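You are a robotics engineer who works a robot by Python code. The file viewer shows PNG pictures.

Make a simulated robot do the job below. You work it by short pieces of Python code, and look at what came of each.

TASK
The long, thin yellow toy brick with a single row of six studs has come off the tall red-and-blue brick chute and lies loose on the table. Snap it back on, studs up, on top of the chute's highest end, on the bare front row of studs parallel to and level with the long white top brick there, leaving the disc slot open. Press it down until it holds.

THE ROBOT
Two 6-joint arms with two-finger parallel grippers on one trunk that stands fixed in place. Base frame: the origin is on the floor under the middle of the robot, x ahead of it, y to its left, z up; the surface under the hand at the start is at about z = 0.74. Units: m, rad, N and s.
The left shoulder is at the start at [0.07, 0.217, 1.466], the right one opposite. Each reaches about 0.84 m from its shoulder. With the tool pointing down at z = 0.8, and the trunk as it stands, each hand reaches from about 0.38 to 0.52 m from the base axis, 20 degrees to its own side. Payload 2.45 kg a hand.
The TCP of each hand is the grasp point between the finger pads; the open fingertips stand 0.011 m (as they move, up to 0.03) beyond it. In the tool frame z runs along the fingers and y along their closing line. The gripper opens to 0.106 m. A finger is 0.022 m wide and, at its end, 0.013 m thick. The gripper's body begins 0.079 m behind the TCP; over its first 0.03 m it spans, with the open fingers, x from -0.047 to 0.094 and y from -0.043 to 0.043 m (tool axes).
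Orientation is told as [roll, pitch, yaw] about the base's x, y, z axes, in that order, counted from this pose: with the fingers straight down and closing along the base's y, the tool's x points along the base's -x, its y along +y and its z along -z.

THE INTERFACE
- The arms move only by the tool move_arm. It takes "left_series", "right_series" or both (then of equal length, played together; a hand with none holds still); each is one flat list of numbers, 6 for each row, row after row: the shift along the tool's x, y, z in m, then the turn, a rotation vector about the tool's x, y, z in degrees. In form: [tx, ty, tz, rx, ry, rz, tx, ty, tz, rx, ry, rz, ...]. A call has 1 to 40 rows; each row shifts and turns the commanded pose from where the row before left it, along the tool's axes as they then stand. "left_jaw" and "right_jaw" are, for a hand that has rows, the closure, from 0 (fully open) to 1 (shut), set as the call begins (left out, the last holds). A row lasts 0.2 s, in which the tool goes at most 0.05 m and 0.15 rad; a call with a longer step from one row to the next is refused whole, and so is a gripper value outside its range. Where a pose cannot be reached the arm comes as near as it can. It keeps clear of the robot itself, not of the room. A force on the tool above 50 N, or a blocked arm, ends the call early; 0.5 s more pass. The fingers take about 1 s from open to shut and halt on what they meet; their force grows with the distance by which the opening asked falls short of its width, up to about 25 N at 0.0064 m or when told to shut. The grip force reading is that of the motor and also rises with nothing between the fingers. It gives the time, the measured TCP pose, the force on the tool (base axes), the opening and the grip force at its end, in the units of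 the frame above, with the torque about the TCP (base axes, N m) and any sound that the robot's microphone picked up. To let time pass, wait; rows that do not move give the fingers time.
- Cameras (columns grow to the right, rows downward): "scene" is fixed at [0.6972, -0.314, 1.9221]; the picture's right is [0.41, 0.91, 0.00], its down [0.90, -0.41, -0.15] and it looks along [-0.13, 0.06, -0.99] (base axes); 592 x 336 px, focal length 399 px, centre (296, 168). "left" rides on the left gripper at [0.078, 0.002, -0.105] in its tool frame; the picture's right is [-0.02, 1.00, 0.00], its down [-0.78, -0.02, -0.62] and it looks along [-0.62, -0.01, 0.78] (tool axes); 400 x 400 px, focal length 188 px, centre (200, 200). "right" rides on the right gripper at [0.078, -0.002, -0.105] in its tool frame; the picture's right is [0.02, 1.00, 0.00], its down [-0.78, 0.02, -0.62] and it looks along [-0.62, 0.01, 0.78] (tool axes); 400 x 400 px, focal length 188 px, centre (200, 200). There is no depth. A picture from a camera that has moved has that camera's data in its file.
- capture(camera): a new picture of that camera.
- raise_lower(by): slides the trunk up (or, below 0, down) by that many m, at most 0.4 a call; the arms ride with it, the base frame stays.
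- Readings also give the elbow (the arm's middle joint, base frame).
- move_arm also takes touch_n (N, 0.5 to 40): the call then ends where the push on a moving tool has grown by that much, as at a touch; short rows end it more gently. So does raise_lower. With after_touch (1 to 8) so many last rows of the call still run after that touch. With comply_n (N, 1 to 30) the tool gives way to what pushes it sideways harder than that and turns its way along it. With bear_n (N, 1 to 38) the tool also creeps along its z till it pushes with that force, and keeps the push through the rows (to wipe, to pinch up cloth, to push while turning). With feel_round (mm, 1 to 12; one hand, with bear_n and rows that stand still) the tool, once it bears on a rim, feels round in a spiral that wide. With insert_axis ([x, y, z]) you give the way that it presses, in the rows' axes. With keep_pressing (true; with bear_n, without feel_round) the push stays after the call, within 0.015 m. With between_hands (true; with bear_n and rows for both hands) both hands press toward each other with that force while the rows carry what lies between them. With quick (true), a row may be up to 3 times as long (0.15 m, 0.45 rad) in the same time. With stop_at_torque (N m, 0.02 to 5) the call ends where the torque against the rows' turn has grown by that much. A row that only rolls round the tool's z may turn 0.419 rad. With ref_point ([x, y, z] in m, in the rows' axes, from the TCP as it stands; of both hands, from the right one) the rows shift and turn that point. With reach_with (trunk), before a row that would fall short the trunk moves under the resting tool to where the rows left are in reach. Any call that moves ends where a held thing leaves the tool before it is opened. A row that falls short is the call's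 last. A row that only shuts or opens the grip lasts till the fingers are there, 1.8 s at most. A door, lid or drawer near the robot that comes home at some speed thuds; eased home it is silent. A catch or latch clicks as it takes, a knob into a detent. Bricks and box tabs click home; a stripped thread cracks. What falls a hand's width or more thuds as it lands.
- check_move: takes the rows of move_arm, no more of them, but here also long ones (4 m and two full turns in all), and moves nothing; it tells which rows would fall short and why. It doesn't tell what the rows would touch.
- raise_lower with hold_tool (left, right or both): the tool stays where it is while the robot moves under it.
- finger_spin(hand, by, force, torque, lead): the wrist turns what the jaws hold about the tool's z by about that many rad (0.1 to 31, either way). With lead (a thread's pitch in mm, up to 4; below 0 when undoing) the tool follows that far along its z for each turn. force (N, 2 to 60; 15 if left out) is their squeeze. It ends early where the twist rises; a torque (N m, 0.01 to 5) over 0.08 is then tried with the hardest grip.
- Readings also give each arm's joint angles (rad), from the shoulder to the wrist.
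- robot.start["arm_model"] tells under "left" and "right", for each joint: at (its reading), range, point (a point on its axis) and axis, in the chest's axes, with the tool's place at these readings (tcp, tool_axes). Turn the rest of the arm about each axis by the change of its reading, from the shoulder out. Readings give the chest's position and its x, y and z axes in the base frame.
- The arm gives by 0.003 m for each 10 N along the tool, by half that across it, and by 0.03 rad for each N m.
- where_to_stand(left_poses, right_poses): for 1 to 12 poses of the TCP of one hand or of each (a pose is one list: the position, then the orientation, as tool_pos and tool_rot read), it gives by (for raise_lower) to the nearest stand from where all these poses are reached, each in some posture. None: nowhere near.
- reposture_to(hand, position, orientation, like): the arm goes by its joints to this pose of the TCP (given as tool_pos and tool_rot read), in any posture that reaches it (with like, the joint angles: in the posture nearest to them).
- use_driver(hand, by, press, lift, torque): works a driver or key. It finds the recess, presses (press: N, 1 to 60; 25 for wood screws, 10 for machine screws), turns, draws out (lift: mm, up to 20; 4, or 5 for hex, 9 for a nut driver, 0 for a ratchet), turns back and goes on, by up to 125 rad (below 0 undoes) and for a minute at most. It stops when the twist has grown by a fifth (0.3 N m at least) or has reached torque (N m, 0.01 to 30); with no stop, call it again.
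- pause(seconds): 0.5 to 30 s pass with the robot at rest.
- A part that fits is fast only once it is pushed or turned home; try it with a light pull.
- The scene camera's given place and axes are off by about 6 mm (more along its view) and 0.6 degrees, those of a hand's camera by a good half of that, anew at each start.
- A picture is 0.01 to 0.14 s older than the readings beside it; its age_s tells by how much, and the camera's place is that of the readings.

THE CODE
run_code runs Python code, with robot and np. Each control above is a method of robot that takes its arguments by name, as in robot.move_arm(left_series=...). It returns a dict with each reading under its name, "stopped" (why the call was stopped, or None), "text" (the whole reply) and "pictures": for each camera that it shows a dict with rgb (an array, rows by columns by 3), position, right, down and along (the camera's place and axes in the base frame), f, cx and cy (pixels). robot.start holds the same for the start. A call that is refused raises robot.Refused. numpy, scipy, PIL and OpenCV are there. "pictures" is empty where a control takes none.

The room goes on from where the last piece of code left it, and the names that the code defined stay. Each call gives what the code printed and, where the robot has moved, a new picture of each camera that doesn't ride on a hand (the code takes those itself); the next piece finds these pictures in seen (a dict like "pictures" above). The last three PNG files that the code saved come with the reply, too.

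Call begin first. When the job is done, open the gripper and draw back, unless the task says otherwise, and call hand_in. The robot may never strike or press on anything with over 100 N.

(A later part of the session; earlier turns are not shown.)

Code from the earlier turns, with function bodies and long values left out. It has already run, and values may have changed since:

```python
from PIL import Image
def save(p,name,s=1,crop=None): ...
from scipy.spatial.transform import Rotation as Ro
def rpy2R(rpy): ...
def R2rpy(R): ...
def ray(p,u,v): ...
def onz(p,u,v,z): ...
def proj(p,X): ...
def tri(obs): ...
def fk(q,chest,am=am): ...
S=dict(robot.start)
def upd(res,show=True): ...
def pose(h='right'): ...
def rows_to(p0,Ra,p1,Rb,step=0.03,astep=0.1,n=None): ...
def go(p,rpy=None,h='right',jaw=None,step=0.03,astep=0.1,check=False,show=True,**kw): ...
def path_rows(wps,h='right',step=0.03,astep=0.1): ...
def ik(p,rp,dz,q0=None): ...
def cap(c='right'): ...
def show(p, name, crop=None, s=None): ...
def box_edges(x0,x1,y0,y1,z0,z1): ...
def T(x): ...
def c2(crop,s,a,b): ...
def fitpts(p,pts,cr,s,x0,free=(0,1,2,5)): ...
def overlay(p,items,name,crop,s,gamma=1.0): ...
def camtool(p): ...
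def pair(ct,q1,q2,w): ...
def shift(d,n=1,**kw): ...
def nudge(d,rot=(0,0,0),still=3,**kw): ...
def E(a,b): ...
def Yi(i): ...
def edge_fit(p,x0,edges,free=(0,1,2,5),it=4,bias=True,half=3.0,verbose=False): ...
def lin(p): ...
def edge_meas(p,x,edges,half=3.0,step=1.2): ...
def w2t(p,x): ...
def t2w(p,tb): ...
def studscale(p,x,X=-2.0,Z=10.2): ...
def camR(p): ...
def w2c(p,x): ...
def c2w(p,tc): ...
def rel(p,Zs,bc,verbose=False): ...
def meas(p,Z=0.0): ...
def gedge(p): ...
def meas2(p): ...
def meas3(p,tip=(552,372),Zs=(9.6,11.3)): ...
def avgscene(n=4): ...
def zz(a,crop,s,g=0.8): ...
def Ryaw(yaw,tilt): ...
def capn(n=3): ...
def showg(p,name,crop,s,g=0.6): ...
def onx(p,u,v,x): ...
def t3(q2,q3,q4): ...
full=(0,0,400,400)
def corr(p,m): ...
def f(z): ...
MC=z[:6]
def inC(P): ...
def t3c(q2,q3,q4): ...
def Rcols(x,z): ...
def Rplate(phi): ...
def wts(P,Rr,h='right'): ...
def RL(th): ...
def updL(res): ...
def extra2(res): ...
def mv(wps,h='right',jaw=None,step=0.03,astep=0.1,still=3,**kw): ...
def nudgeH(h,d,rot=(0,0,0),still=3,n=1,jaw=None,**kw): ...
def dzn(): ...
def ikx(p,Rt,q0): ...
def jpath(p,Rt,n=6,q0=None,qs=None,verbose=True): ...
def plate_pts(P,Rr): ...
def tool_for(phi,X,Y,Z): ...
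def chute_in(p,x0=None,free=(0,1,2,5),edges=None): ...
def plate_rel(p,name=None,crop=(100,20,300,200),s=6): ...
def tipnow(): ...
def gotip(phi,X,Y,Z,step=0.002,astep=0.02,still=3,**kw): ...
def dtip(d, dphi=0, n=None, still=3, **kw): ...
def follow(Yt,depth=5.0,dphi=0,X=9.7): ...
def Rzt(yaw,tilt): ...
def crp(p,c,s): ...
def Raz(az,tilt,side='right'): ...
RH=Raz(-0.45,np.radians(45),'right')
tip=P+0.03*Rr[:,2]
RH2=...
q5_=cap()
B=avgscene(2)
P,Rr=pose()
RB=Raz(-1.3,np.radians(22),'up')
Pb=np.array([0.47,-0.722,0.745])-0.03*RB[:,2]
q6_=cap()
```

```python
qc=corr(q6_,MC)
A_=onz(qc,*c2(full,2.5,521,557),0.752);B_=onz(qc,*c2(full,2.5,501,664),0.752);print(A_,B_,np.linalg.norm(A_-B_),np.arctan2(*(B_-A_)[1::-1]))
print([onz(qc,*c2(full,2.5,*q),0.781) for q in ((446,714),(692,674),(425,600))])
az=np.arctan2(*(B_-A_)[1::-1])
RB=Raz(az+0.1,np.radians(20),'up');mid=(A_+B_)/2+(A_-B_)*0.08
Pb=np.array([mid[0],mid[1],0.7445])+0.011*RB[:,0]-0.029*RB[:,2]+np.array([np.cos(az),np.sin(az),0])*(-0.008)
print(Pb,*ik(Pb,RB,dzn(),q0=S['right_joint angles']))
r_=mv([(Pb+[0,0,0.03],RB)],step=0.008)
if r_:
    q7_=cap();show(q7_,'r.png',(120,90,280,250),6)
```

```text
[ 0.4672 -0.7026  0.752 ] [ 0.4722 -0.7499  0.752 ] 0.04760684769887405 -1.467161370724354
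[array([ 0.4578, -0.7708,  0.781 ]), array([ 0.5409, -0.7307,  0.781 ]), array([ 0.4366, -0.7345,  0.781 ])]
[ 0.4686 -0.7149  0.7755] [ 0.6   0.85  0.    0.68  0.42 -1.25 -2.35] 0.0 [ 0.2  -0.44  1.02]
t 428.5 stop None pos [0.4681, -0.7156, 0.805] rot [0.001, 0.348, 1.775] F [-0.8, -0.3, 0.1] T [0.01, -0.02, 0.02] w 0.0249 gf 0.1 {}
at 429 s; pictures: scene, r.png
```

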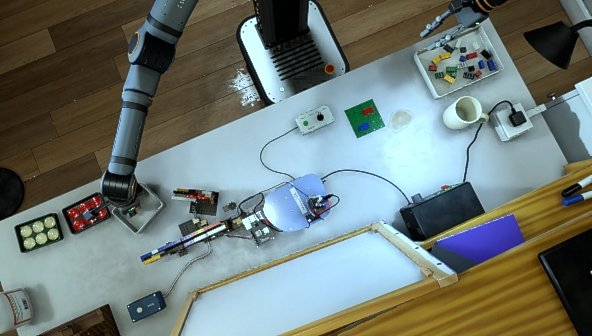

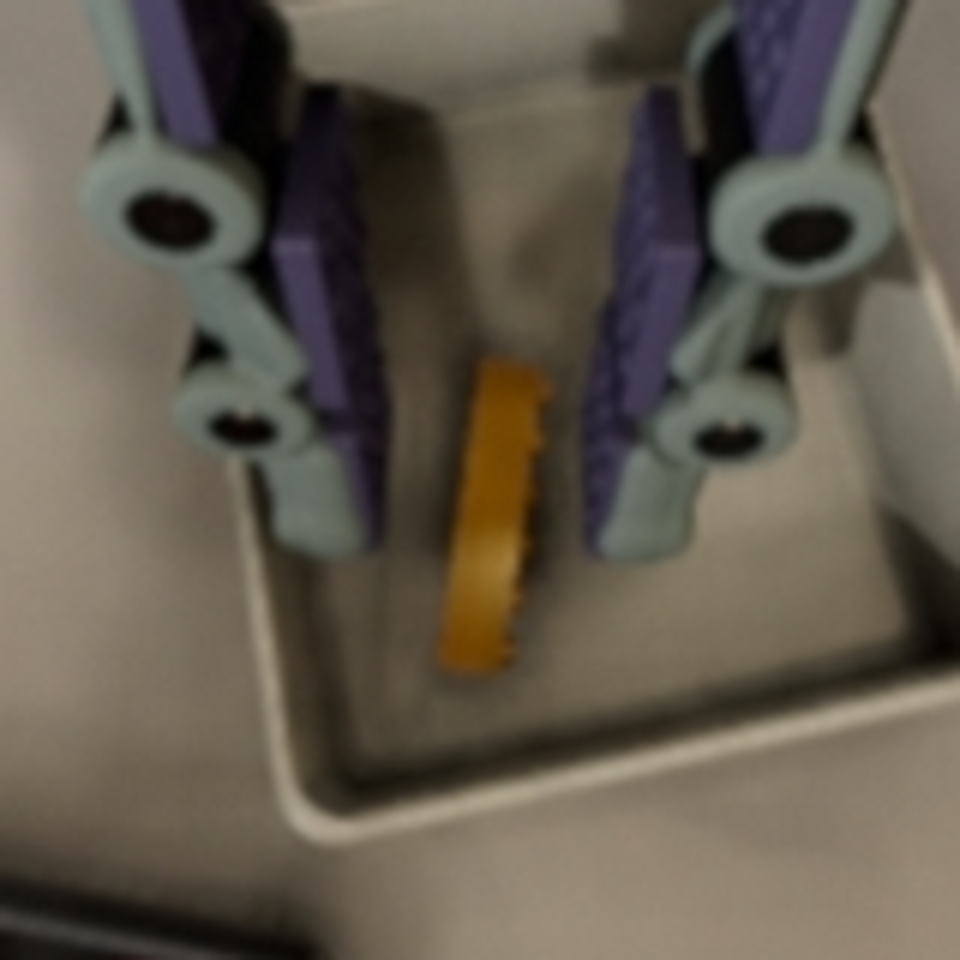

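```python
upd(robot.move_arm(right_series=[0.]*6*3,right_jaw=0.8))
res=nudgeH('right',[0.001,0,-0.036],n=22,still=0,touch_n=3)
upd(robot.pause(seconds=0.6))
zt=S['right_tool_pos'][2]
q8_=cap();show(q8_,'r.png',(120,90,280,250),6)
if zt<0.778:
    nudgeH('right',[0,0,0.0012],still=2)
    upd(robot.move_arm(right_series=[0.]*6*5,right_jaw=1.0))
    PK,RK=pose()
    nudgeH('right',[0,0,0.06],n=10,still=2)
    q9_=cap();show(q9_,'r2.png',(120,90,280,250),6)
```

```text
t 429.3 stop None pos [0.4684, -0.7159, 0.8054] rot [0.003, 0.348, 1.777] F [0.1, 1.1, 0.3] T [-0.02, 0.04, -0.01] w 0.0208 gf 0.0 {}
t 434.2 stop stopped in row 22 (right hand): the force on the tool changed by as much as was asked; the commanded pose now lies on the row's line, as far along as the tool got pos [0.4697, -0.7176, 0.7755] rot [0.001, 0.348, 1.775] F [-0.1, -0.1, 1.0] T [0.0, -0.03, -0.03] w 0.0208 gf 0.2 {}
   mean None
   >> stopped in row 22 (right hand): the force on the tool changed by as much as was asked; the commanded pose now lies on the row's line, as far along as the tool got
t 434.8 stop None pos [0.469, -0.7168, 0.7757] rot [0.001, 0.348, 1.775] F [1.7, 0.0, 1.4] T [-0.03, -0.03, -0.05] w 0.0208 gf 0.0 {}
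t 435.5 stop None pos [0.4685, -0.7173, 0.7762] rot [0.003, 0.348, 1.777] F [0.8, 0.2, 0.5] T [0.0, -0.04, 0.03] w 0.0208 gf 0.2 {}
   mean [-0.39, 0.68, 0.25]
t 437.0 stop None pos [0.4688, -0.7176, 0.7767] rot [0.006, 0.345, 1.776] F [-0.9, 0.3, 0.2] T [-0.02, 0.01, -0.05] w 0.011 gf 24.7 {}
t 439.5 stop None pos [0.4664, -0.7165, 0.8372] rot [0.006, 0.345, 1.776] F [0.0, 0.0, 0.6] T [-0.01, 0.0, 0.0] w 0.011 gf 25.6 {}
   mean [0.07, 0.57, -0.38]
at 440 s; pictures: scene, r.png, r2.png
```

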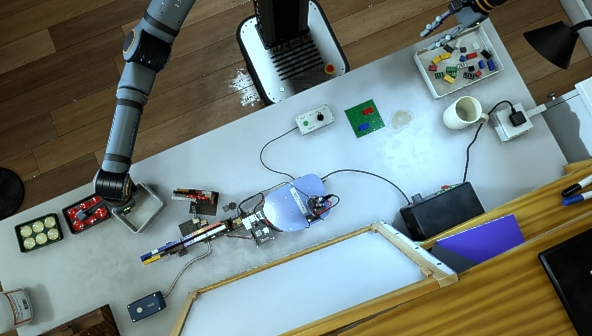

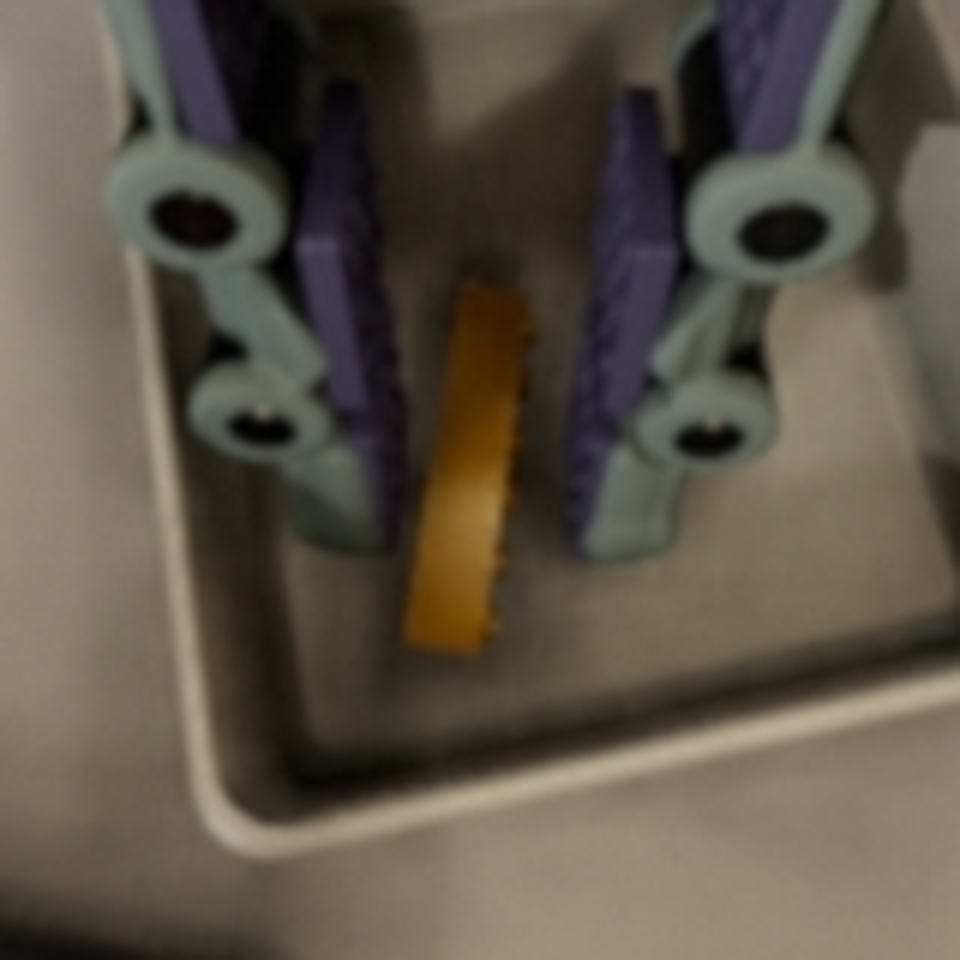

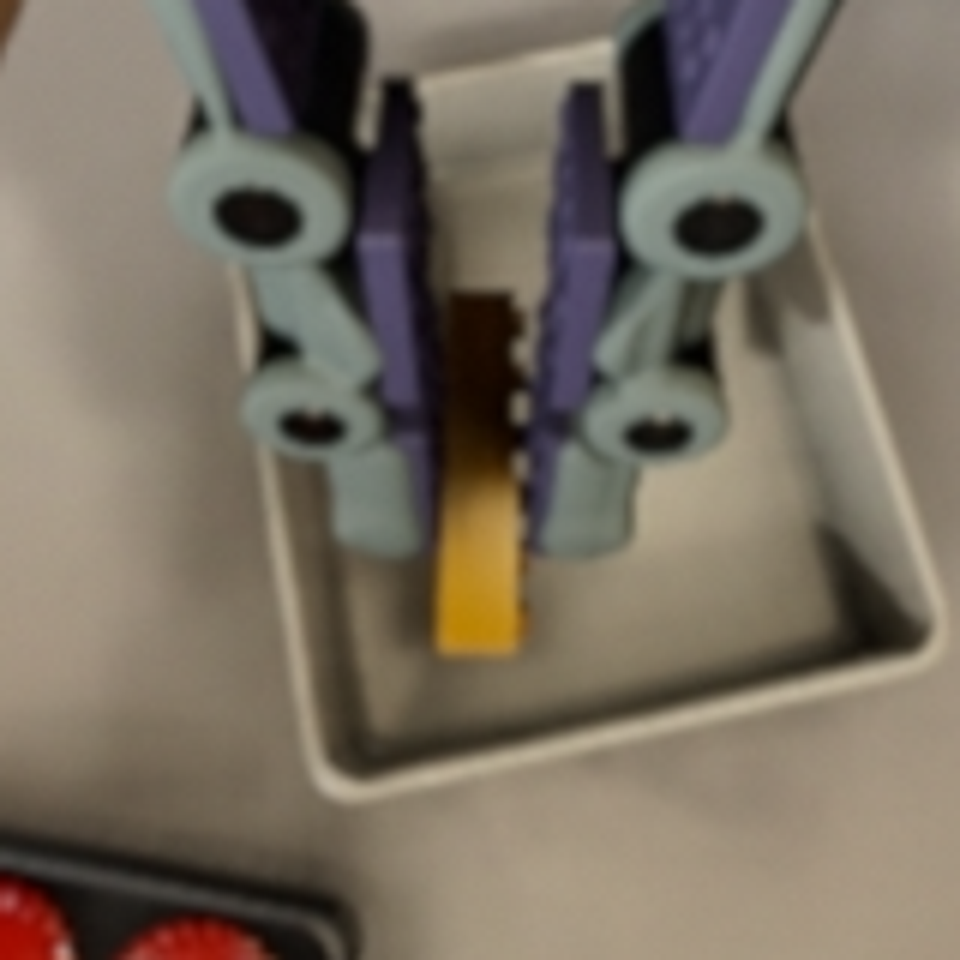

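```python
res=upd(robot.raise_lower(by=0.16));print(res['left_tool_pos'],res['trunk travel left (down, up)'])
upd(robot.pause(seconds=0.5))
dyaw=-np.pi/2-(R2rpy(RK)[2]-np.pi);print(dyaw)
RD=Ro.from_euler('z',dyaw).as_matrix()@RK
PD=np.array([0.41,-0.372,PK[2]-0.0025])
r_=mv([([0.44,-0.55,0.99],RD),([0.42,-0.42,0.95],RD),(PD+[0,0,0.04],RD)])
if r_:
    mv([(PD+[0,0,0.008],RD)],step=0.008)
    nudgeH('right',[0,0,-0.015],n=10,still=0,touch_n=2.5)
    upd(robot.pause(seconds=0.6))
    u1=cap();show(u1,'r.png',s=2.5)
```

```text
t 442.0 stop None pos [0.4668, -0.7163, 0.9961] rot [0.004, 0.345, 1.776] F [-0.1, 0.2, 0.2] T [-0.01, 0.0, 0.0] w 0.011 gf 24.8 {}
[0.3991, 0.2386, 1.088] [-0.802, 0.138]
t 442.5 stop None pos [0.4696, -0.7172, 0.9953] rot [0.004, 0.345, 1.776] F [-0.6, 1.1, 0.0] T [0.01, -0.01, 0.01] w 0.011 gf 25.0 {}
-0.20520367320510324
t 447.1 stop None pos [0.4084, -0.3694, 0.8137] rot [0.001, 0.348, 1.565] F [-0.5, 0.1, -0.1] T [0.04, 0.01, -0.01] w 0.011 gf 25.1 {}
t 448.9 stop None pos [0.4104, -0.3713, 0.7845] rot [0.004, 0.345, 1.571] F [0.5, 0.2, -0.7] T [-0.02, -0.01, -0.01] w 0.011 gf 25.0 {}
t 451.3 stop stopped in row 10 (right hand): the force on the tool changed by as much as was asked; the commanded pose now lies on the row's line, as far along as the tool got pos [0.41, -0.3753, 0.7731] rot [0.004, 0.345, 1.571] F [0.2, 0.5, 0.1] T [0.01, 0.02, -0.02] w 0.011 gf 24.3 {}
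   mean None
   >> stopped in row 10 (right hand): the force on the tool changed by as much as was asked; the commanded pose now lies on the row's line, as far along as the tool got
t 451.9 stop None pos [0.41, -0.3754, 0.7732] rot [0.004, 0.345, 1.571] F [-1.0, 0.2, 0.0] T [0.03, -0.02, 0.05] w 0.011 gf 25.2 {}
at 452 s; pictures: scene, r.png
```

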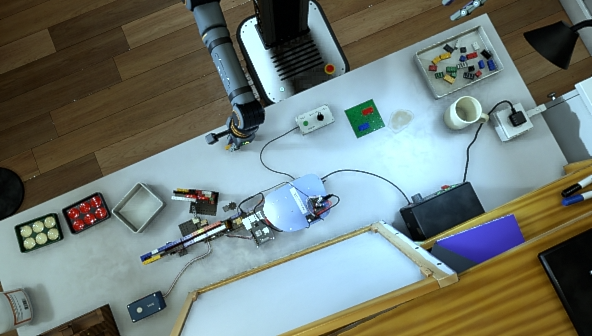

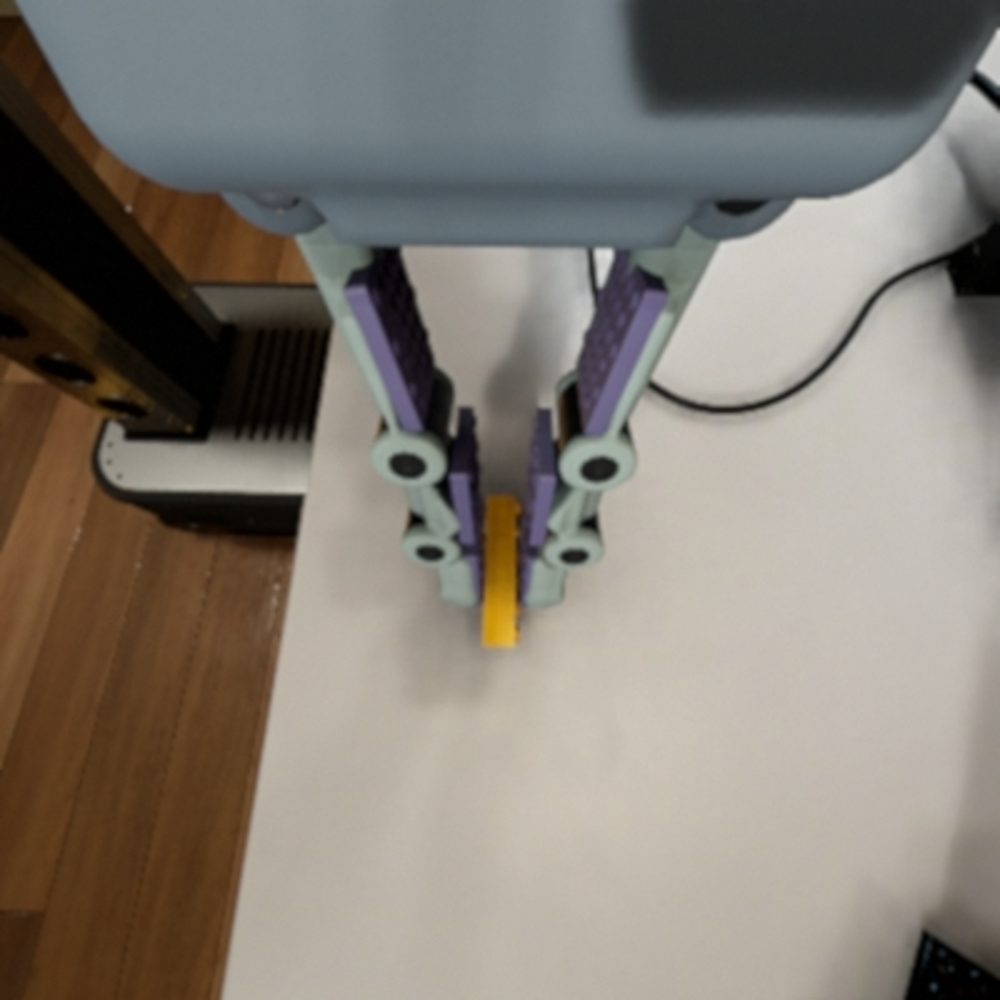

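```python
upd(robot.move_arm(right_series=[0.]*6*4,right_jaw=0.78))
nudgeH('right',[0,0,0.05],n=6,still=1)
RU=rpy2R([0,np.radians(24),0])
r_=mv([([0.42,-0.385,0.86],rpy2R([0,0.2,0.7])),([0.425,-0.385,0.82],RU)],jaw=0.41,astep=0.12)
upd(robot.pause(seconds=0.5))
u2=cap();show(u2,'r.png',s=2.5);show(u2,'r2.png',(140,120,260,240),8)
```

```text
t 453.1 stop None pos [0.4104, -0.3751, 0.773] rot [0.006, 0.345, 1.571] F [-0.6, 0.2, -0.2] T [-0.01, 0.01, 0.02] w 0.0233 gf 0.0 {}
t 454.8 stop None pos [0.4107, -0.3748, 0.8219] rot [0.006, 0.345, 1.571] F [0.0, -0.2, -0.6] T [-0.02, 0.01, -0.01] w 0.0233 gf 0.1 {}
   mean None
t 458.5 stop None pos [0.4269, -0.3833, 0.82] rot [0.001, 0.424, 0.004] F [0.7, -0.3, 0.2] T [-0.03, 0.01, -0.03] w 0.0623 gf 0.1 {}
t 459.0 stop None pos [0.4269, -0.3834, 0.8198] rot [0.003, 0.424, 0.003] F [0.1, -0.5, 0.6] T [0.01, -0.01, -0.03] w 0.0623 gf 0.1 {}
at 459 s; pictures: scene, r.png, r2.png
```

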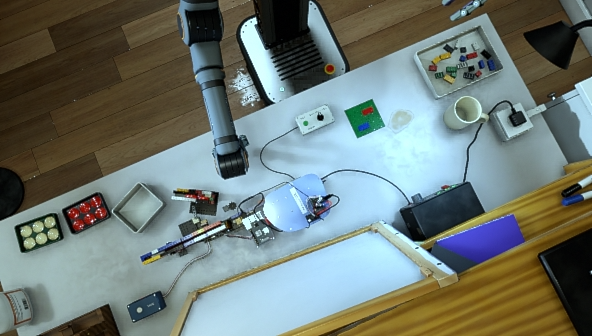

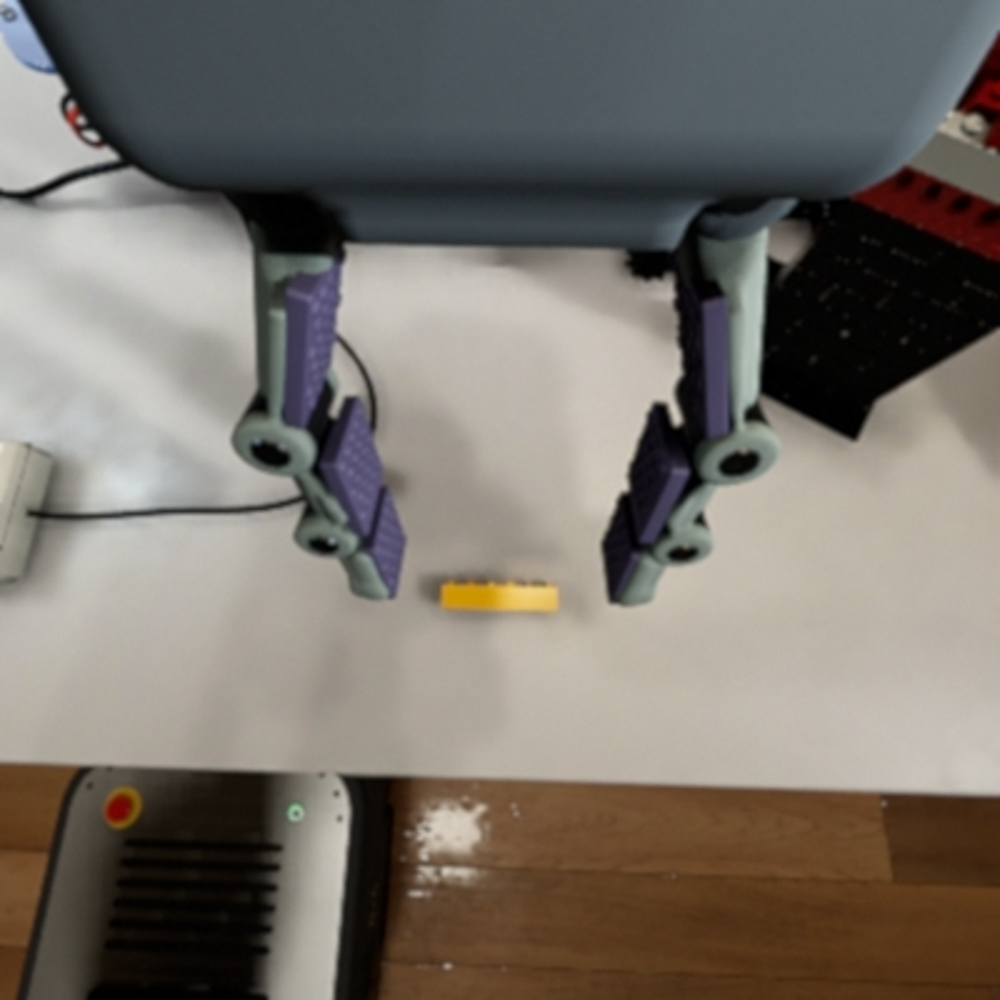

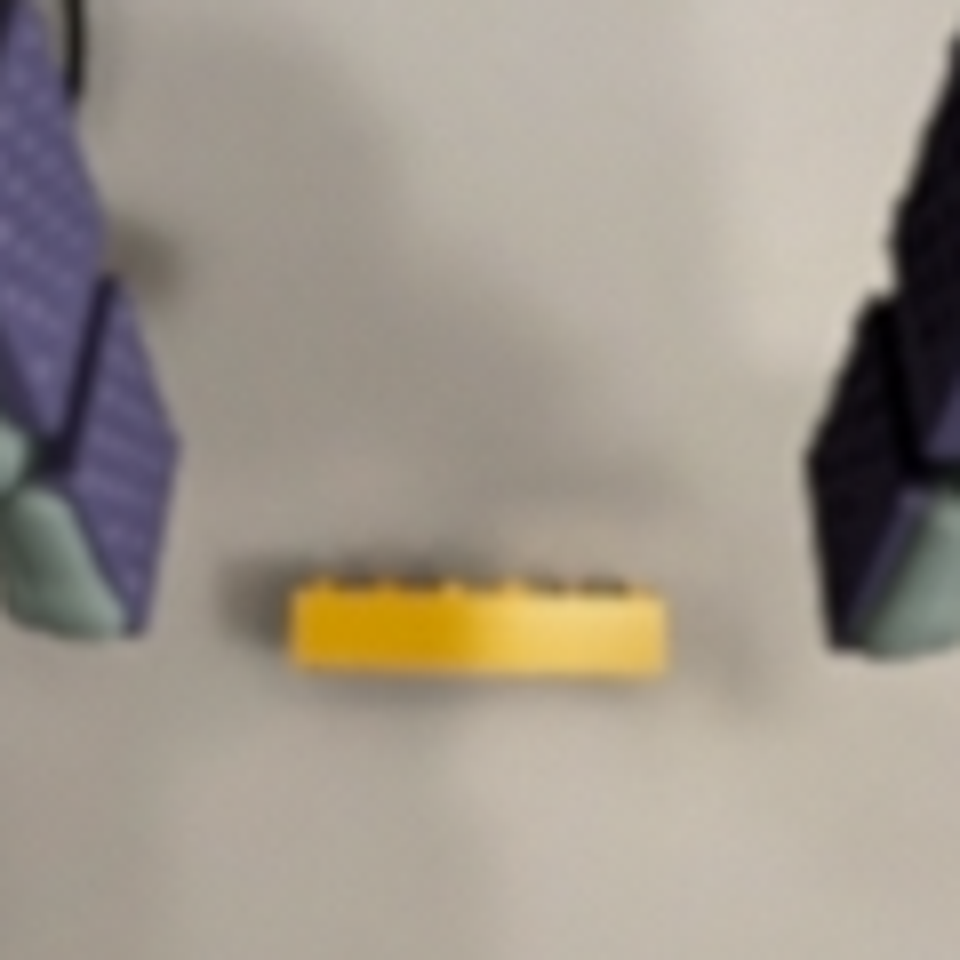

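```python
uc=corr(u2,MC);cu=(140,120,260,240)
Bc=onz(uc,*c2(cu,8,480,633),0.7495);print(Bc,onz(uc,*c2(cu,8,293,628),0.7495),onz(uc,*c2(cu,8,668,638),0.7495))
corner=np.array([Bc[0]+0.0085,Bc[1],0.7415])
PU=corner-RU@np.array([-0.0135,0,0.0275]);print(PU)
mv([(PU+[0,0,0.012],RU)],step=0.008,jaw=0.47)
nudgeH('right',[0,0,-0.02],n=14,still=0,touch_n=3)
upd(robot.pause(seconds=0.6))
u3=cap();show(u3,'r.png',(140,120,260,240),8)
```

```text
[ 0.4091 -0.3826  0.7495] [ 0.4089 -0.3584  0.7495] [ 0.4092 -0.4067  0.7495]
[ 0.4164 -0.3826  0.7721]
t 460.7 stop None pos [0.4168, -0.385, 0.7843] rot [0.001, 0.417, 0.004] F [0.5, 0.1, -0.2] T [0.01, 0.03, 0.01] w 0.0564 gf 0.1 {}
t 463.9 stop stopped in row 13 (right hand): the force on the tool changed by as much as was asked; the commanded pose now lies on the row's line, as far along as the tool got pos [0.4157, -0.3834, 0.7692] rot [0.001, 0.417, 0.004] F [-0.2, 0.8, -0.3] T [0.06, 0.0, 0.02] w 0.0564 gf 0.2 {}
   mean None
   >> stopped in row 13 (right hand): the force on the tool changed by as much as was asked; the commanded pose now lies on the row's line, as far along as the tool got
t 464.5 stop None pos [0.4154, -0.3836, 0.7692] rot [0.001, 0.415, 0.002] F [0.8, -0.9, 0.3] T [0.03, 0.01, 0.04] w 0.0564 gf 0.0 {}
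at 464 s; pictures: scene, r.png
```

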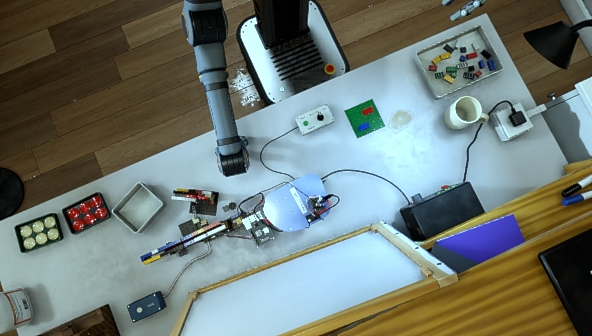

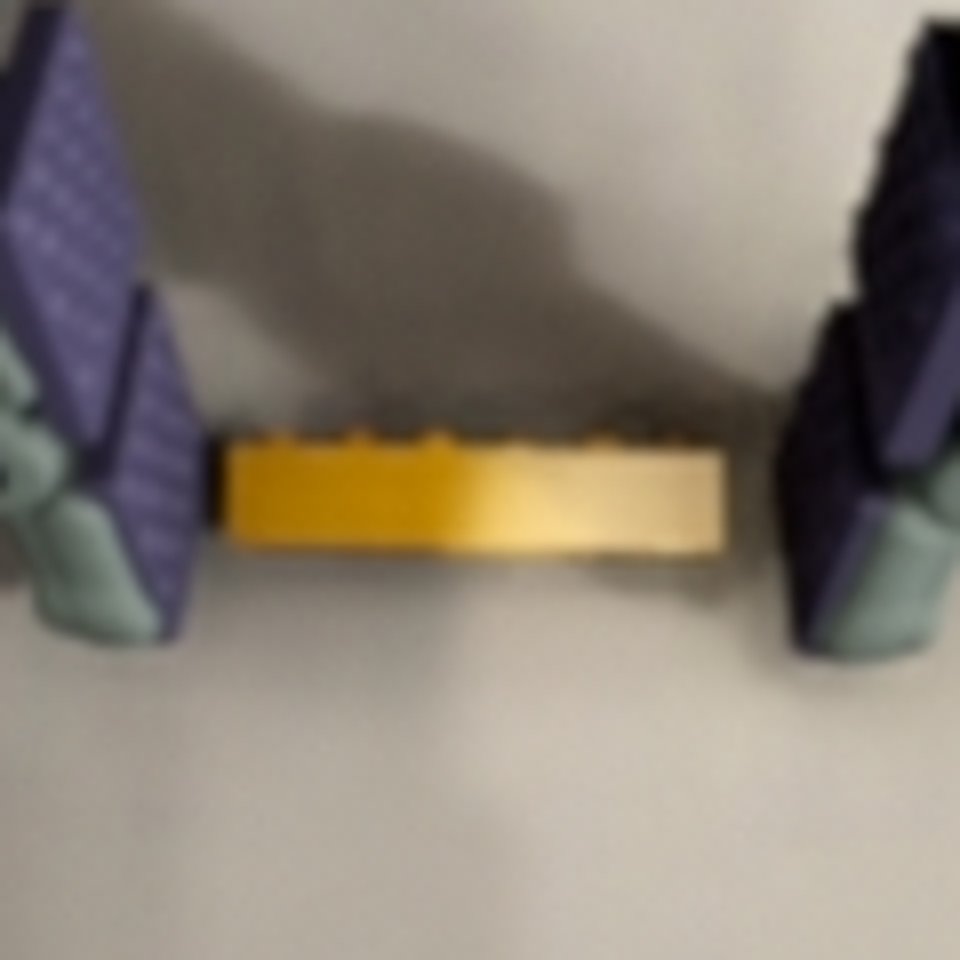

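```python
nudgeH('right',[0.002,0.0015,0.0012],still=3)
upd(robot.move_arm(right_series=[0.]*6*5,right_jaw=0.63))
upd(robot.move_arm(right_series=[0.]*6*2,right_jaw=1.0))
u4=cap();show(u4,'r.png',(140,120,260,240),8)
nudgeH('right',[0,0,0.04],n=5,still=1)
RV=rpy2R([0,np.radians(-50),0])
PV=np.array([0.405,-0.383,0.7415])-RV@np.array([0.011,0,0.0275]);print(PV,*ik(PV,RV,dzn(),q0=S['right_joint angles']))
r_=mv([(PV+[0,0,0.045],RV)],astep=0.1)
upd(robot.pause(seconds=0.5))
u5=cap();show(u5,'r2.png',s=2.5)
```

```text
t 465.3 stop None pos [0.4186, -0.3809, 0.7701] rot [-0.001, 0.417, 0.002] F [-0.1, 1.0, 0.8] T [0.04, 0.0, -0.01] w 0.0564 gf 0.0 {}
   mean [0.09, -0.07, 0.26]
t 466.9 stop None pos [0.4184, -0.3807, 0.7702] rot [-0.002, 0.418, 0.002] F [0.4, 0.1, 0.9] T [-0.02, 0.0, 0.01] w 0.0476 gf 24.9 {}
t 467.5 stop None pos [0.4184, -0.3808, 0.7702] rot [-0.002, 0.418, 0.002] F [0.6, -0.5, 0.6] T [-0.01, -0.03, -0.01] w 0.0476 gf 24.7 {}
t 469.1 stop None pos [0.4189, -0.3816, 0.8132] rot [-0.002, 0.417, 0.002] F [0.0, -0.7, 0.0] T [0.0, 0.04, 0.02] w 0.0476 gf 24.5 {}
   mean None
[ 0.391  -0.383   0.7676] [-0.55  0.54  0.    1.58  0.51 -0.16  0.03] 0.0 [-0.04 -0.37  1.09]
t 472.3 stop None pos [0.3911, -0.3836, 0.81] rot [0.006, -0.873, -0.003] F [-0.1, -1.1, 0.2] T [-0.02, -0.03, 0.02] w 0.0476 gf 24.9 {}
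t 472.8 stop None pos [0.391, -0.3836, 0.8101] rot [0.006, -0.873, -0.003] F [-1.4, 0.2, 1.0] T [0.0, -0.01, -0.01] w 0.0476 gf 24.8 {}
at 473 s; pictures: scene, r.png, r2.png
```

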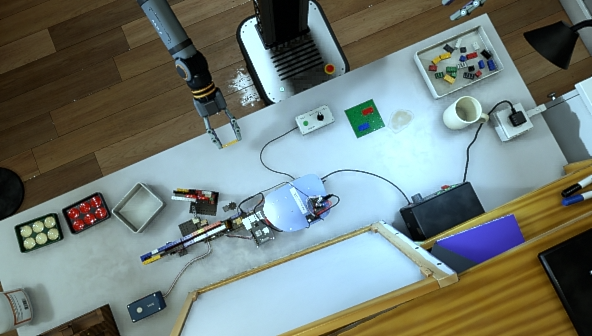

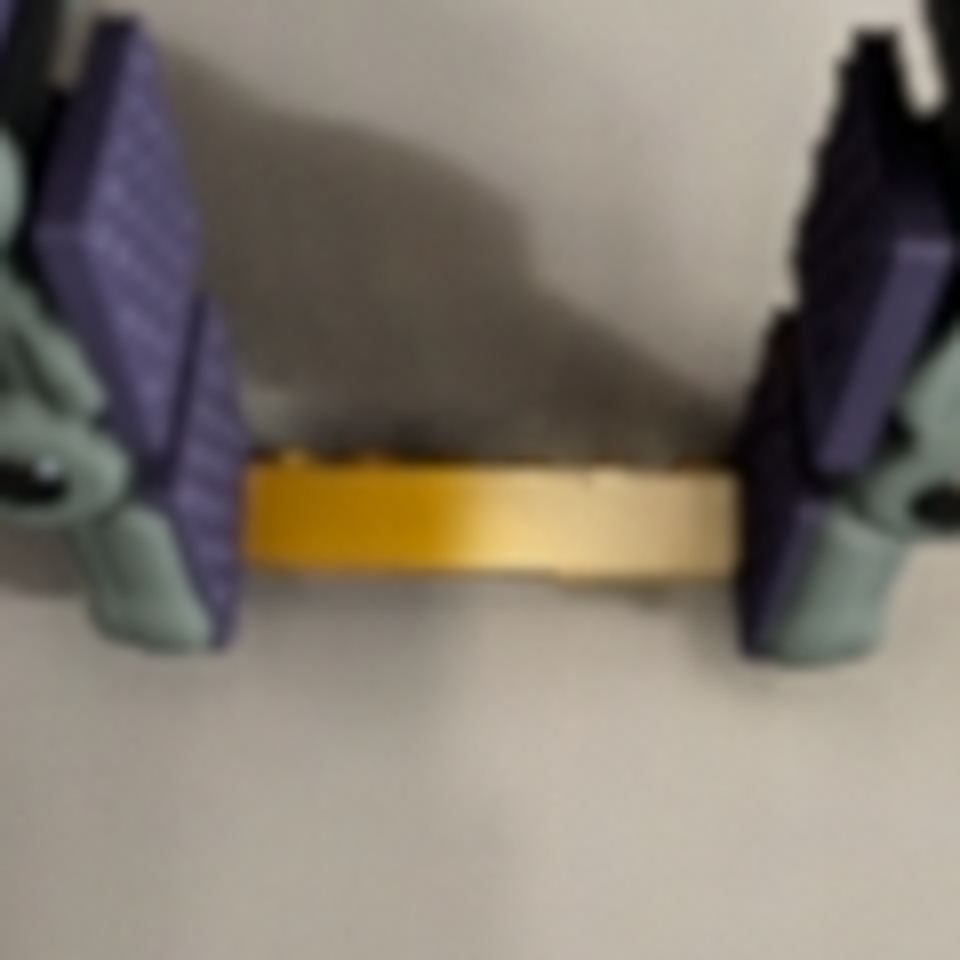

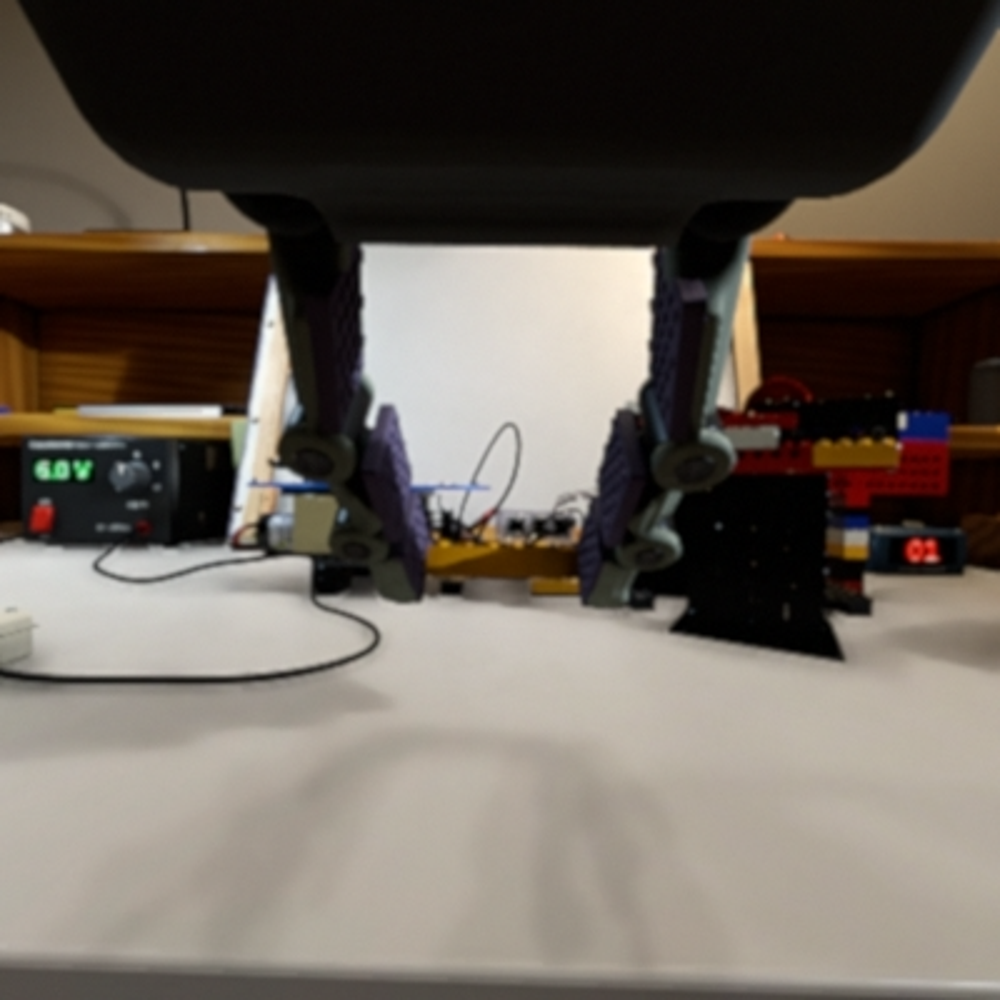

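```python
print(pose('right'))
p=cap('right'); show(p,'r.png',full,2)
print(PV,RV)
```

```text
(array([ 0.391 , -0.3836,  0.8101]), array([[-0.6425, -0.0016,  0.7663],
       [ 0.0019,  1.    ,  0.0037],
       [-0.7663,  0.0039, -0.6425]]))
[ 0.391  -0.383   0.7676] [[-0.6428  0.      0.766 ]
 [ 0.      1.      0.    ]
 [-0.766   0.     -0.6428]]
at 473 s; pictures: r.png
```

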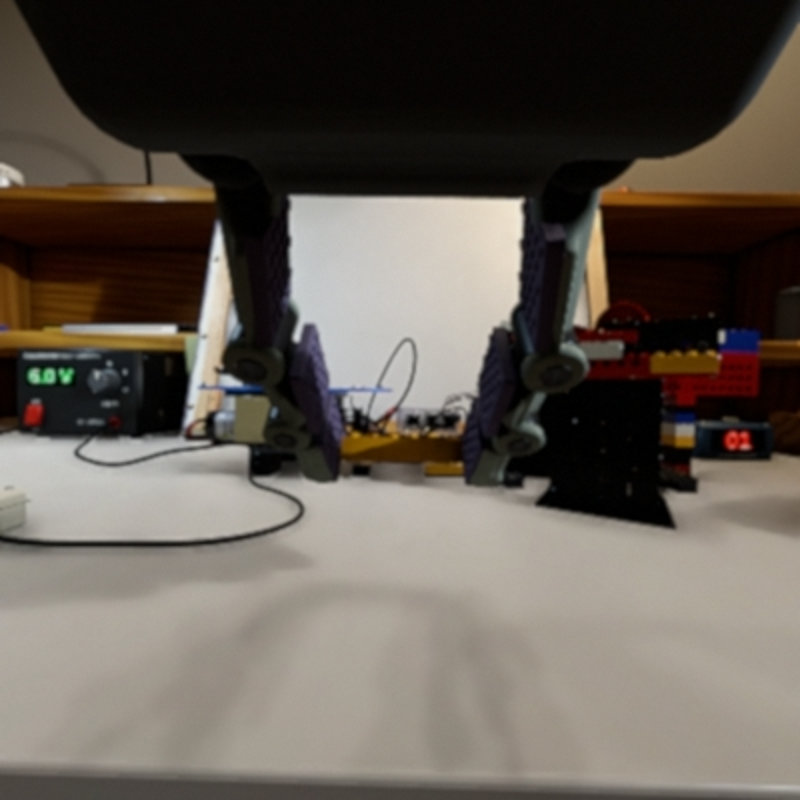

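```python
res=mv([(PV+[0,0,0.015],RV)],step=0.01)
res=mv([(PV,RV)],step=0.003,touch_n=2.5)
p=cap('right'); show(p,'r.png',(120,150,280,280),6)
```

```text
t 474.1 stop None pos [0.389, -0.3816, 0.7807] rot [0.003, -0.872, -0.01] F [0.9, -0.4, 0.2] T [-0.03, -0.01, -0.01] w 0.0476 gf 24.4 {}
t 475.9 stop None pos [0.3915, -0.3835, 0.7692] rot [-0.012, -0.876, 0.012] F [0.4, 1.0, 0.2] T [0.0, -0.01, -0.02] w 0.0476 gf 24.5 {}
at 476 s; pictures: scene, r.png
```

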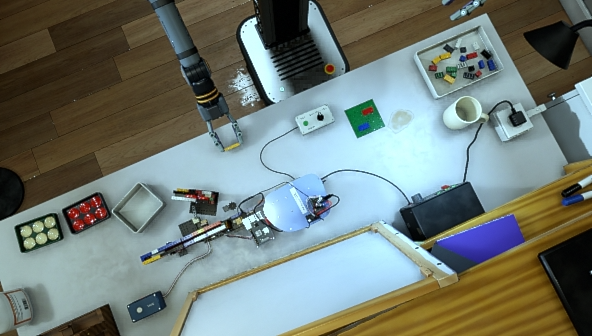

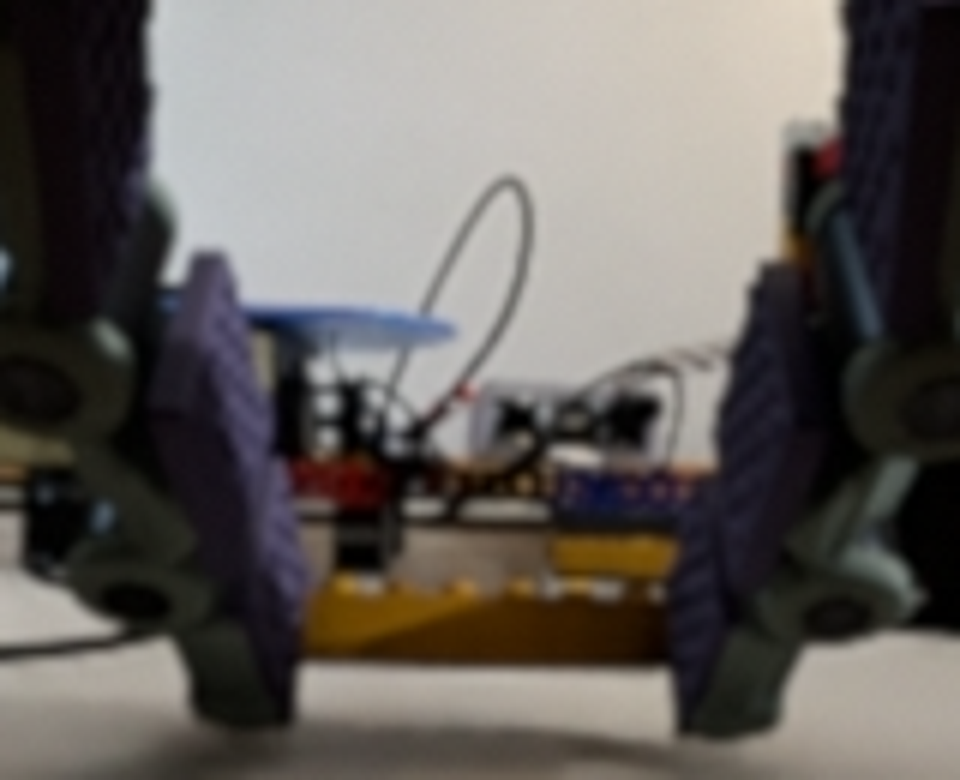

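```python
res=mv([(PV+[0,0,-0.005],RV)],step=0.0012,touch_n=2.0)
p=cap('right'); show(p,'r.png',(120,150,280,280),6)
```

```text
t 477.4 stop stopped in row 5 (right hand): the force on the tool changed by as much as was asked; the commanded pose now lies on the row's line, as far along as the tool got pos [0.3909, -0.3828, 0.7671] rot [0.003, -0.871, 0.0] F [-2.4, 0.5, 2.4] T [-0.02, 0.01, -0.04] w 0.0476 gf 24.0 {}
   >> stopped in row 5 (right hand): the force on the tool changed by as much as was asked; the commanded pose now lies on the row's line, as far along as the tool got
at 477 s; pictures: scene, r.png
```

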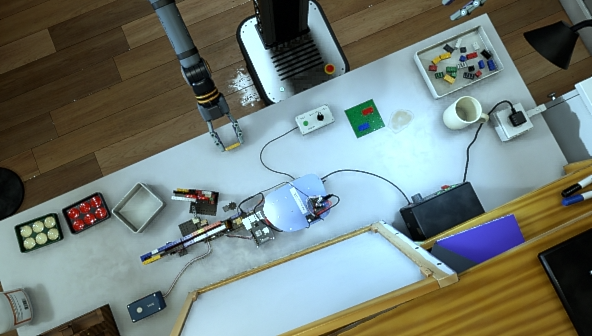

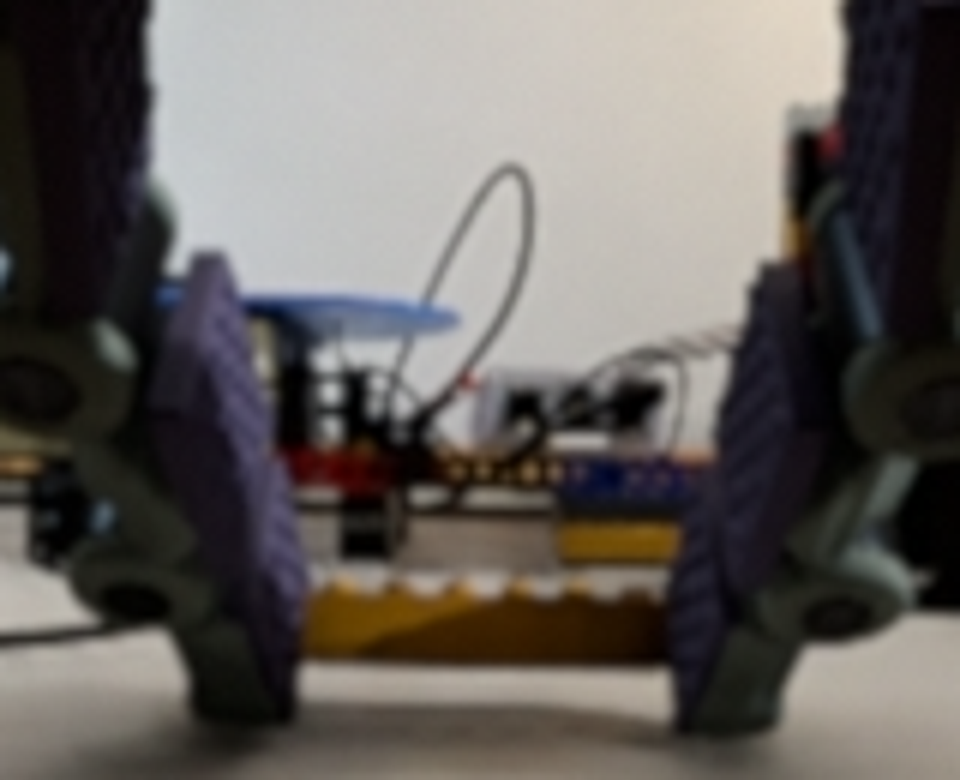

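```python
res=nudgeH('right',(0,0,0.0005),still=2)
res=nudgeH('right',(0,0,0),still=5,jaw=0.5)
p=cap('right'); show(p,'r.png',(120,150,280,280),6)
```

```text
t 478.1 stop None pos [0.3915, -0.3835, 0.767] rot [0.006, -0.871, -0.001] F [0.7, -1.0, -0.2] T [0.02, 0.0, 0.01] w 0.0476 gf 24.3 {}
   mean [-0.27, -0.23, 1.12]
t 479.7 stop None pos [0.3913, -0.3831, 0.7671] rot [0.005, -0.869, -0.002] F [0.2, -0.7, 0.3] T [0.02, 0.0, 0.02] w 0.0528 gf 0.1 {}
   mean [0.0, 0.21, 0.13]
at 480 s; pictures: scene, r.png
```

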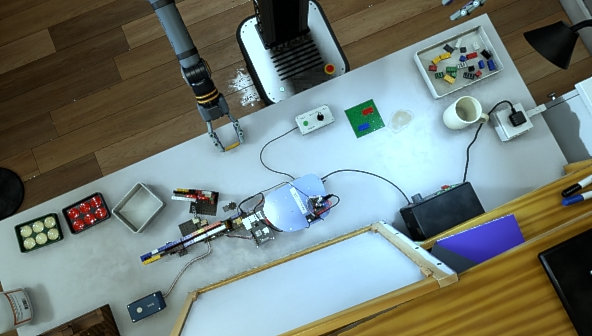

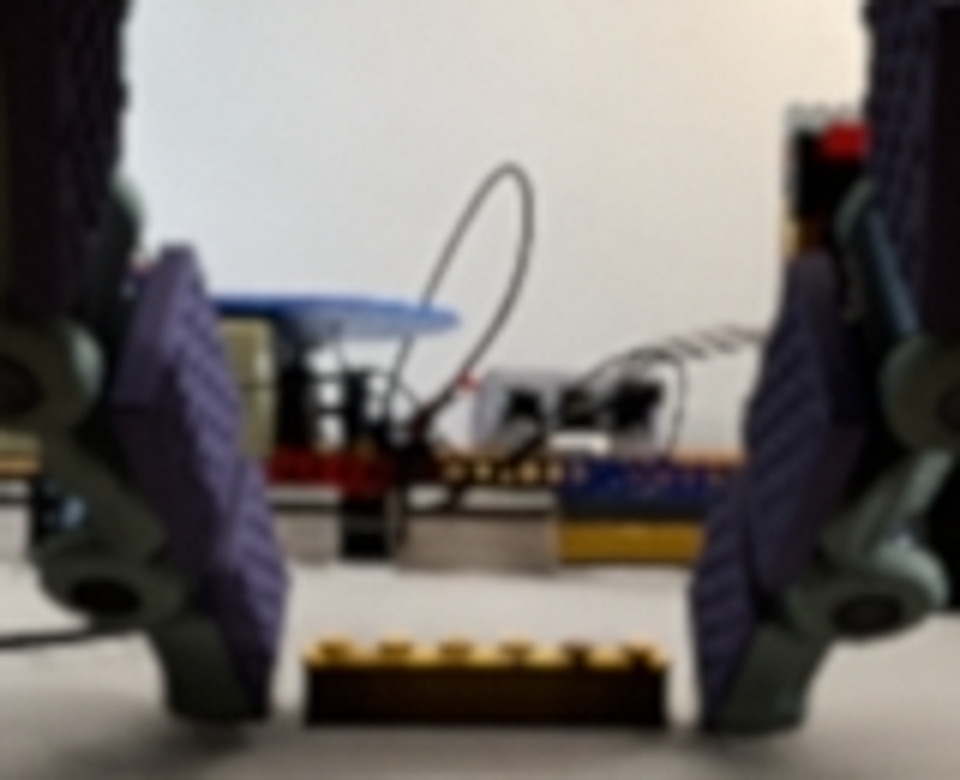

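```python
res=nudgeH('right',(0,0,0.001),still=4,jaw=0.35)
p0,R0_=pose()
res=mv([(p0+[0,0,0.05],RV),(np.array([0.41,-0.385,0.86]),rpy2R([0,-0.245,0]))],step=0.02)
p=cap('right'); show(p,'r.png',full,2)
```

```text
t 480.8 stop None pos [0.3924, -0.3832, 0.7698] rot [0.002, -0.872, 0.0] F [0.0, 0.7, 0.2] T [0.0, -0.01, 0.0] w 0.0688 gf 0.0 {}
   mean [-0.04, 0.01, 0.03]
t 483.5 stop None pos [0.4097, -0.3849, 0.8575] rot [-0.003, -0.242, 0.002] F [-0.5, -0.4, -0.4] T [0.03, -0.01, 0.01] w 0.0688 gf 0.0 {}
at 484 s; pictures: scene, r.png
```

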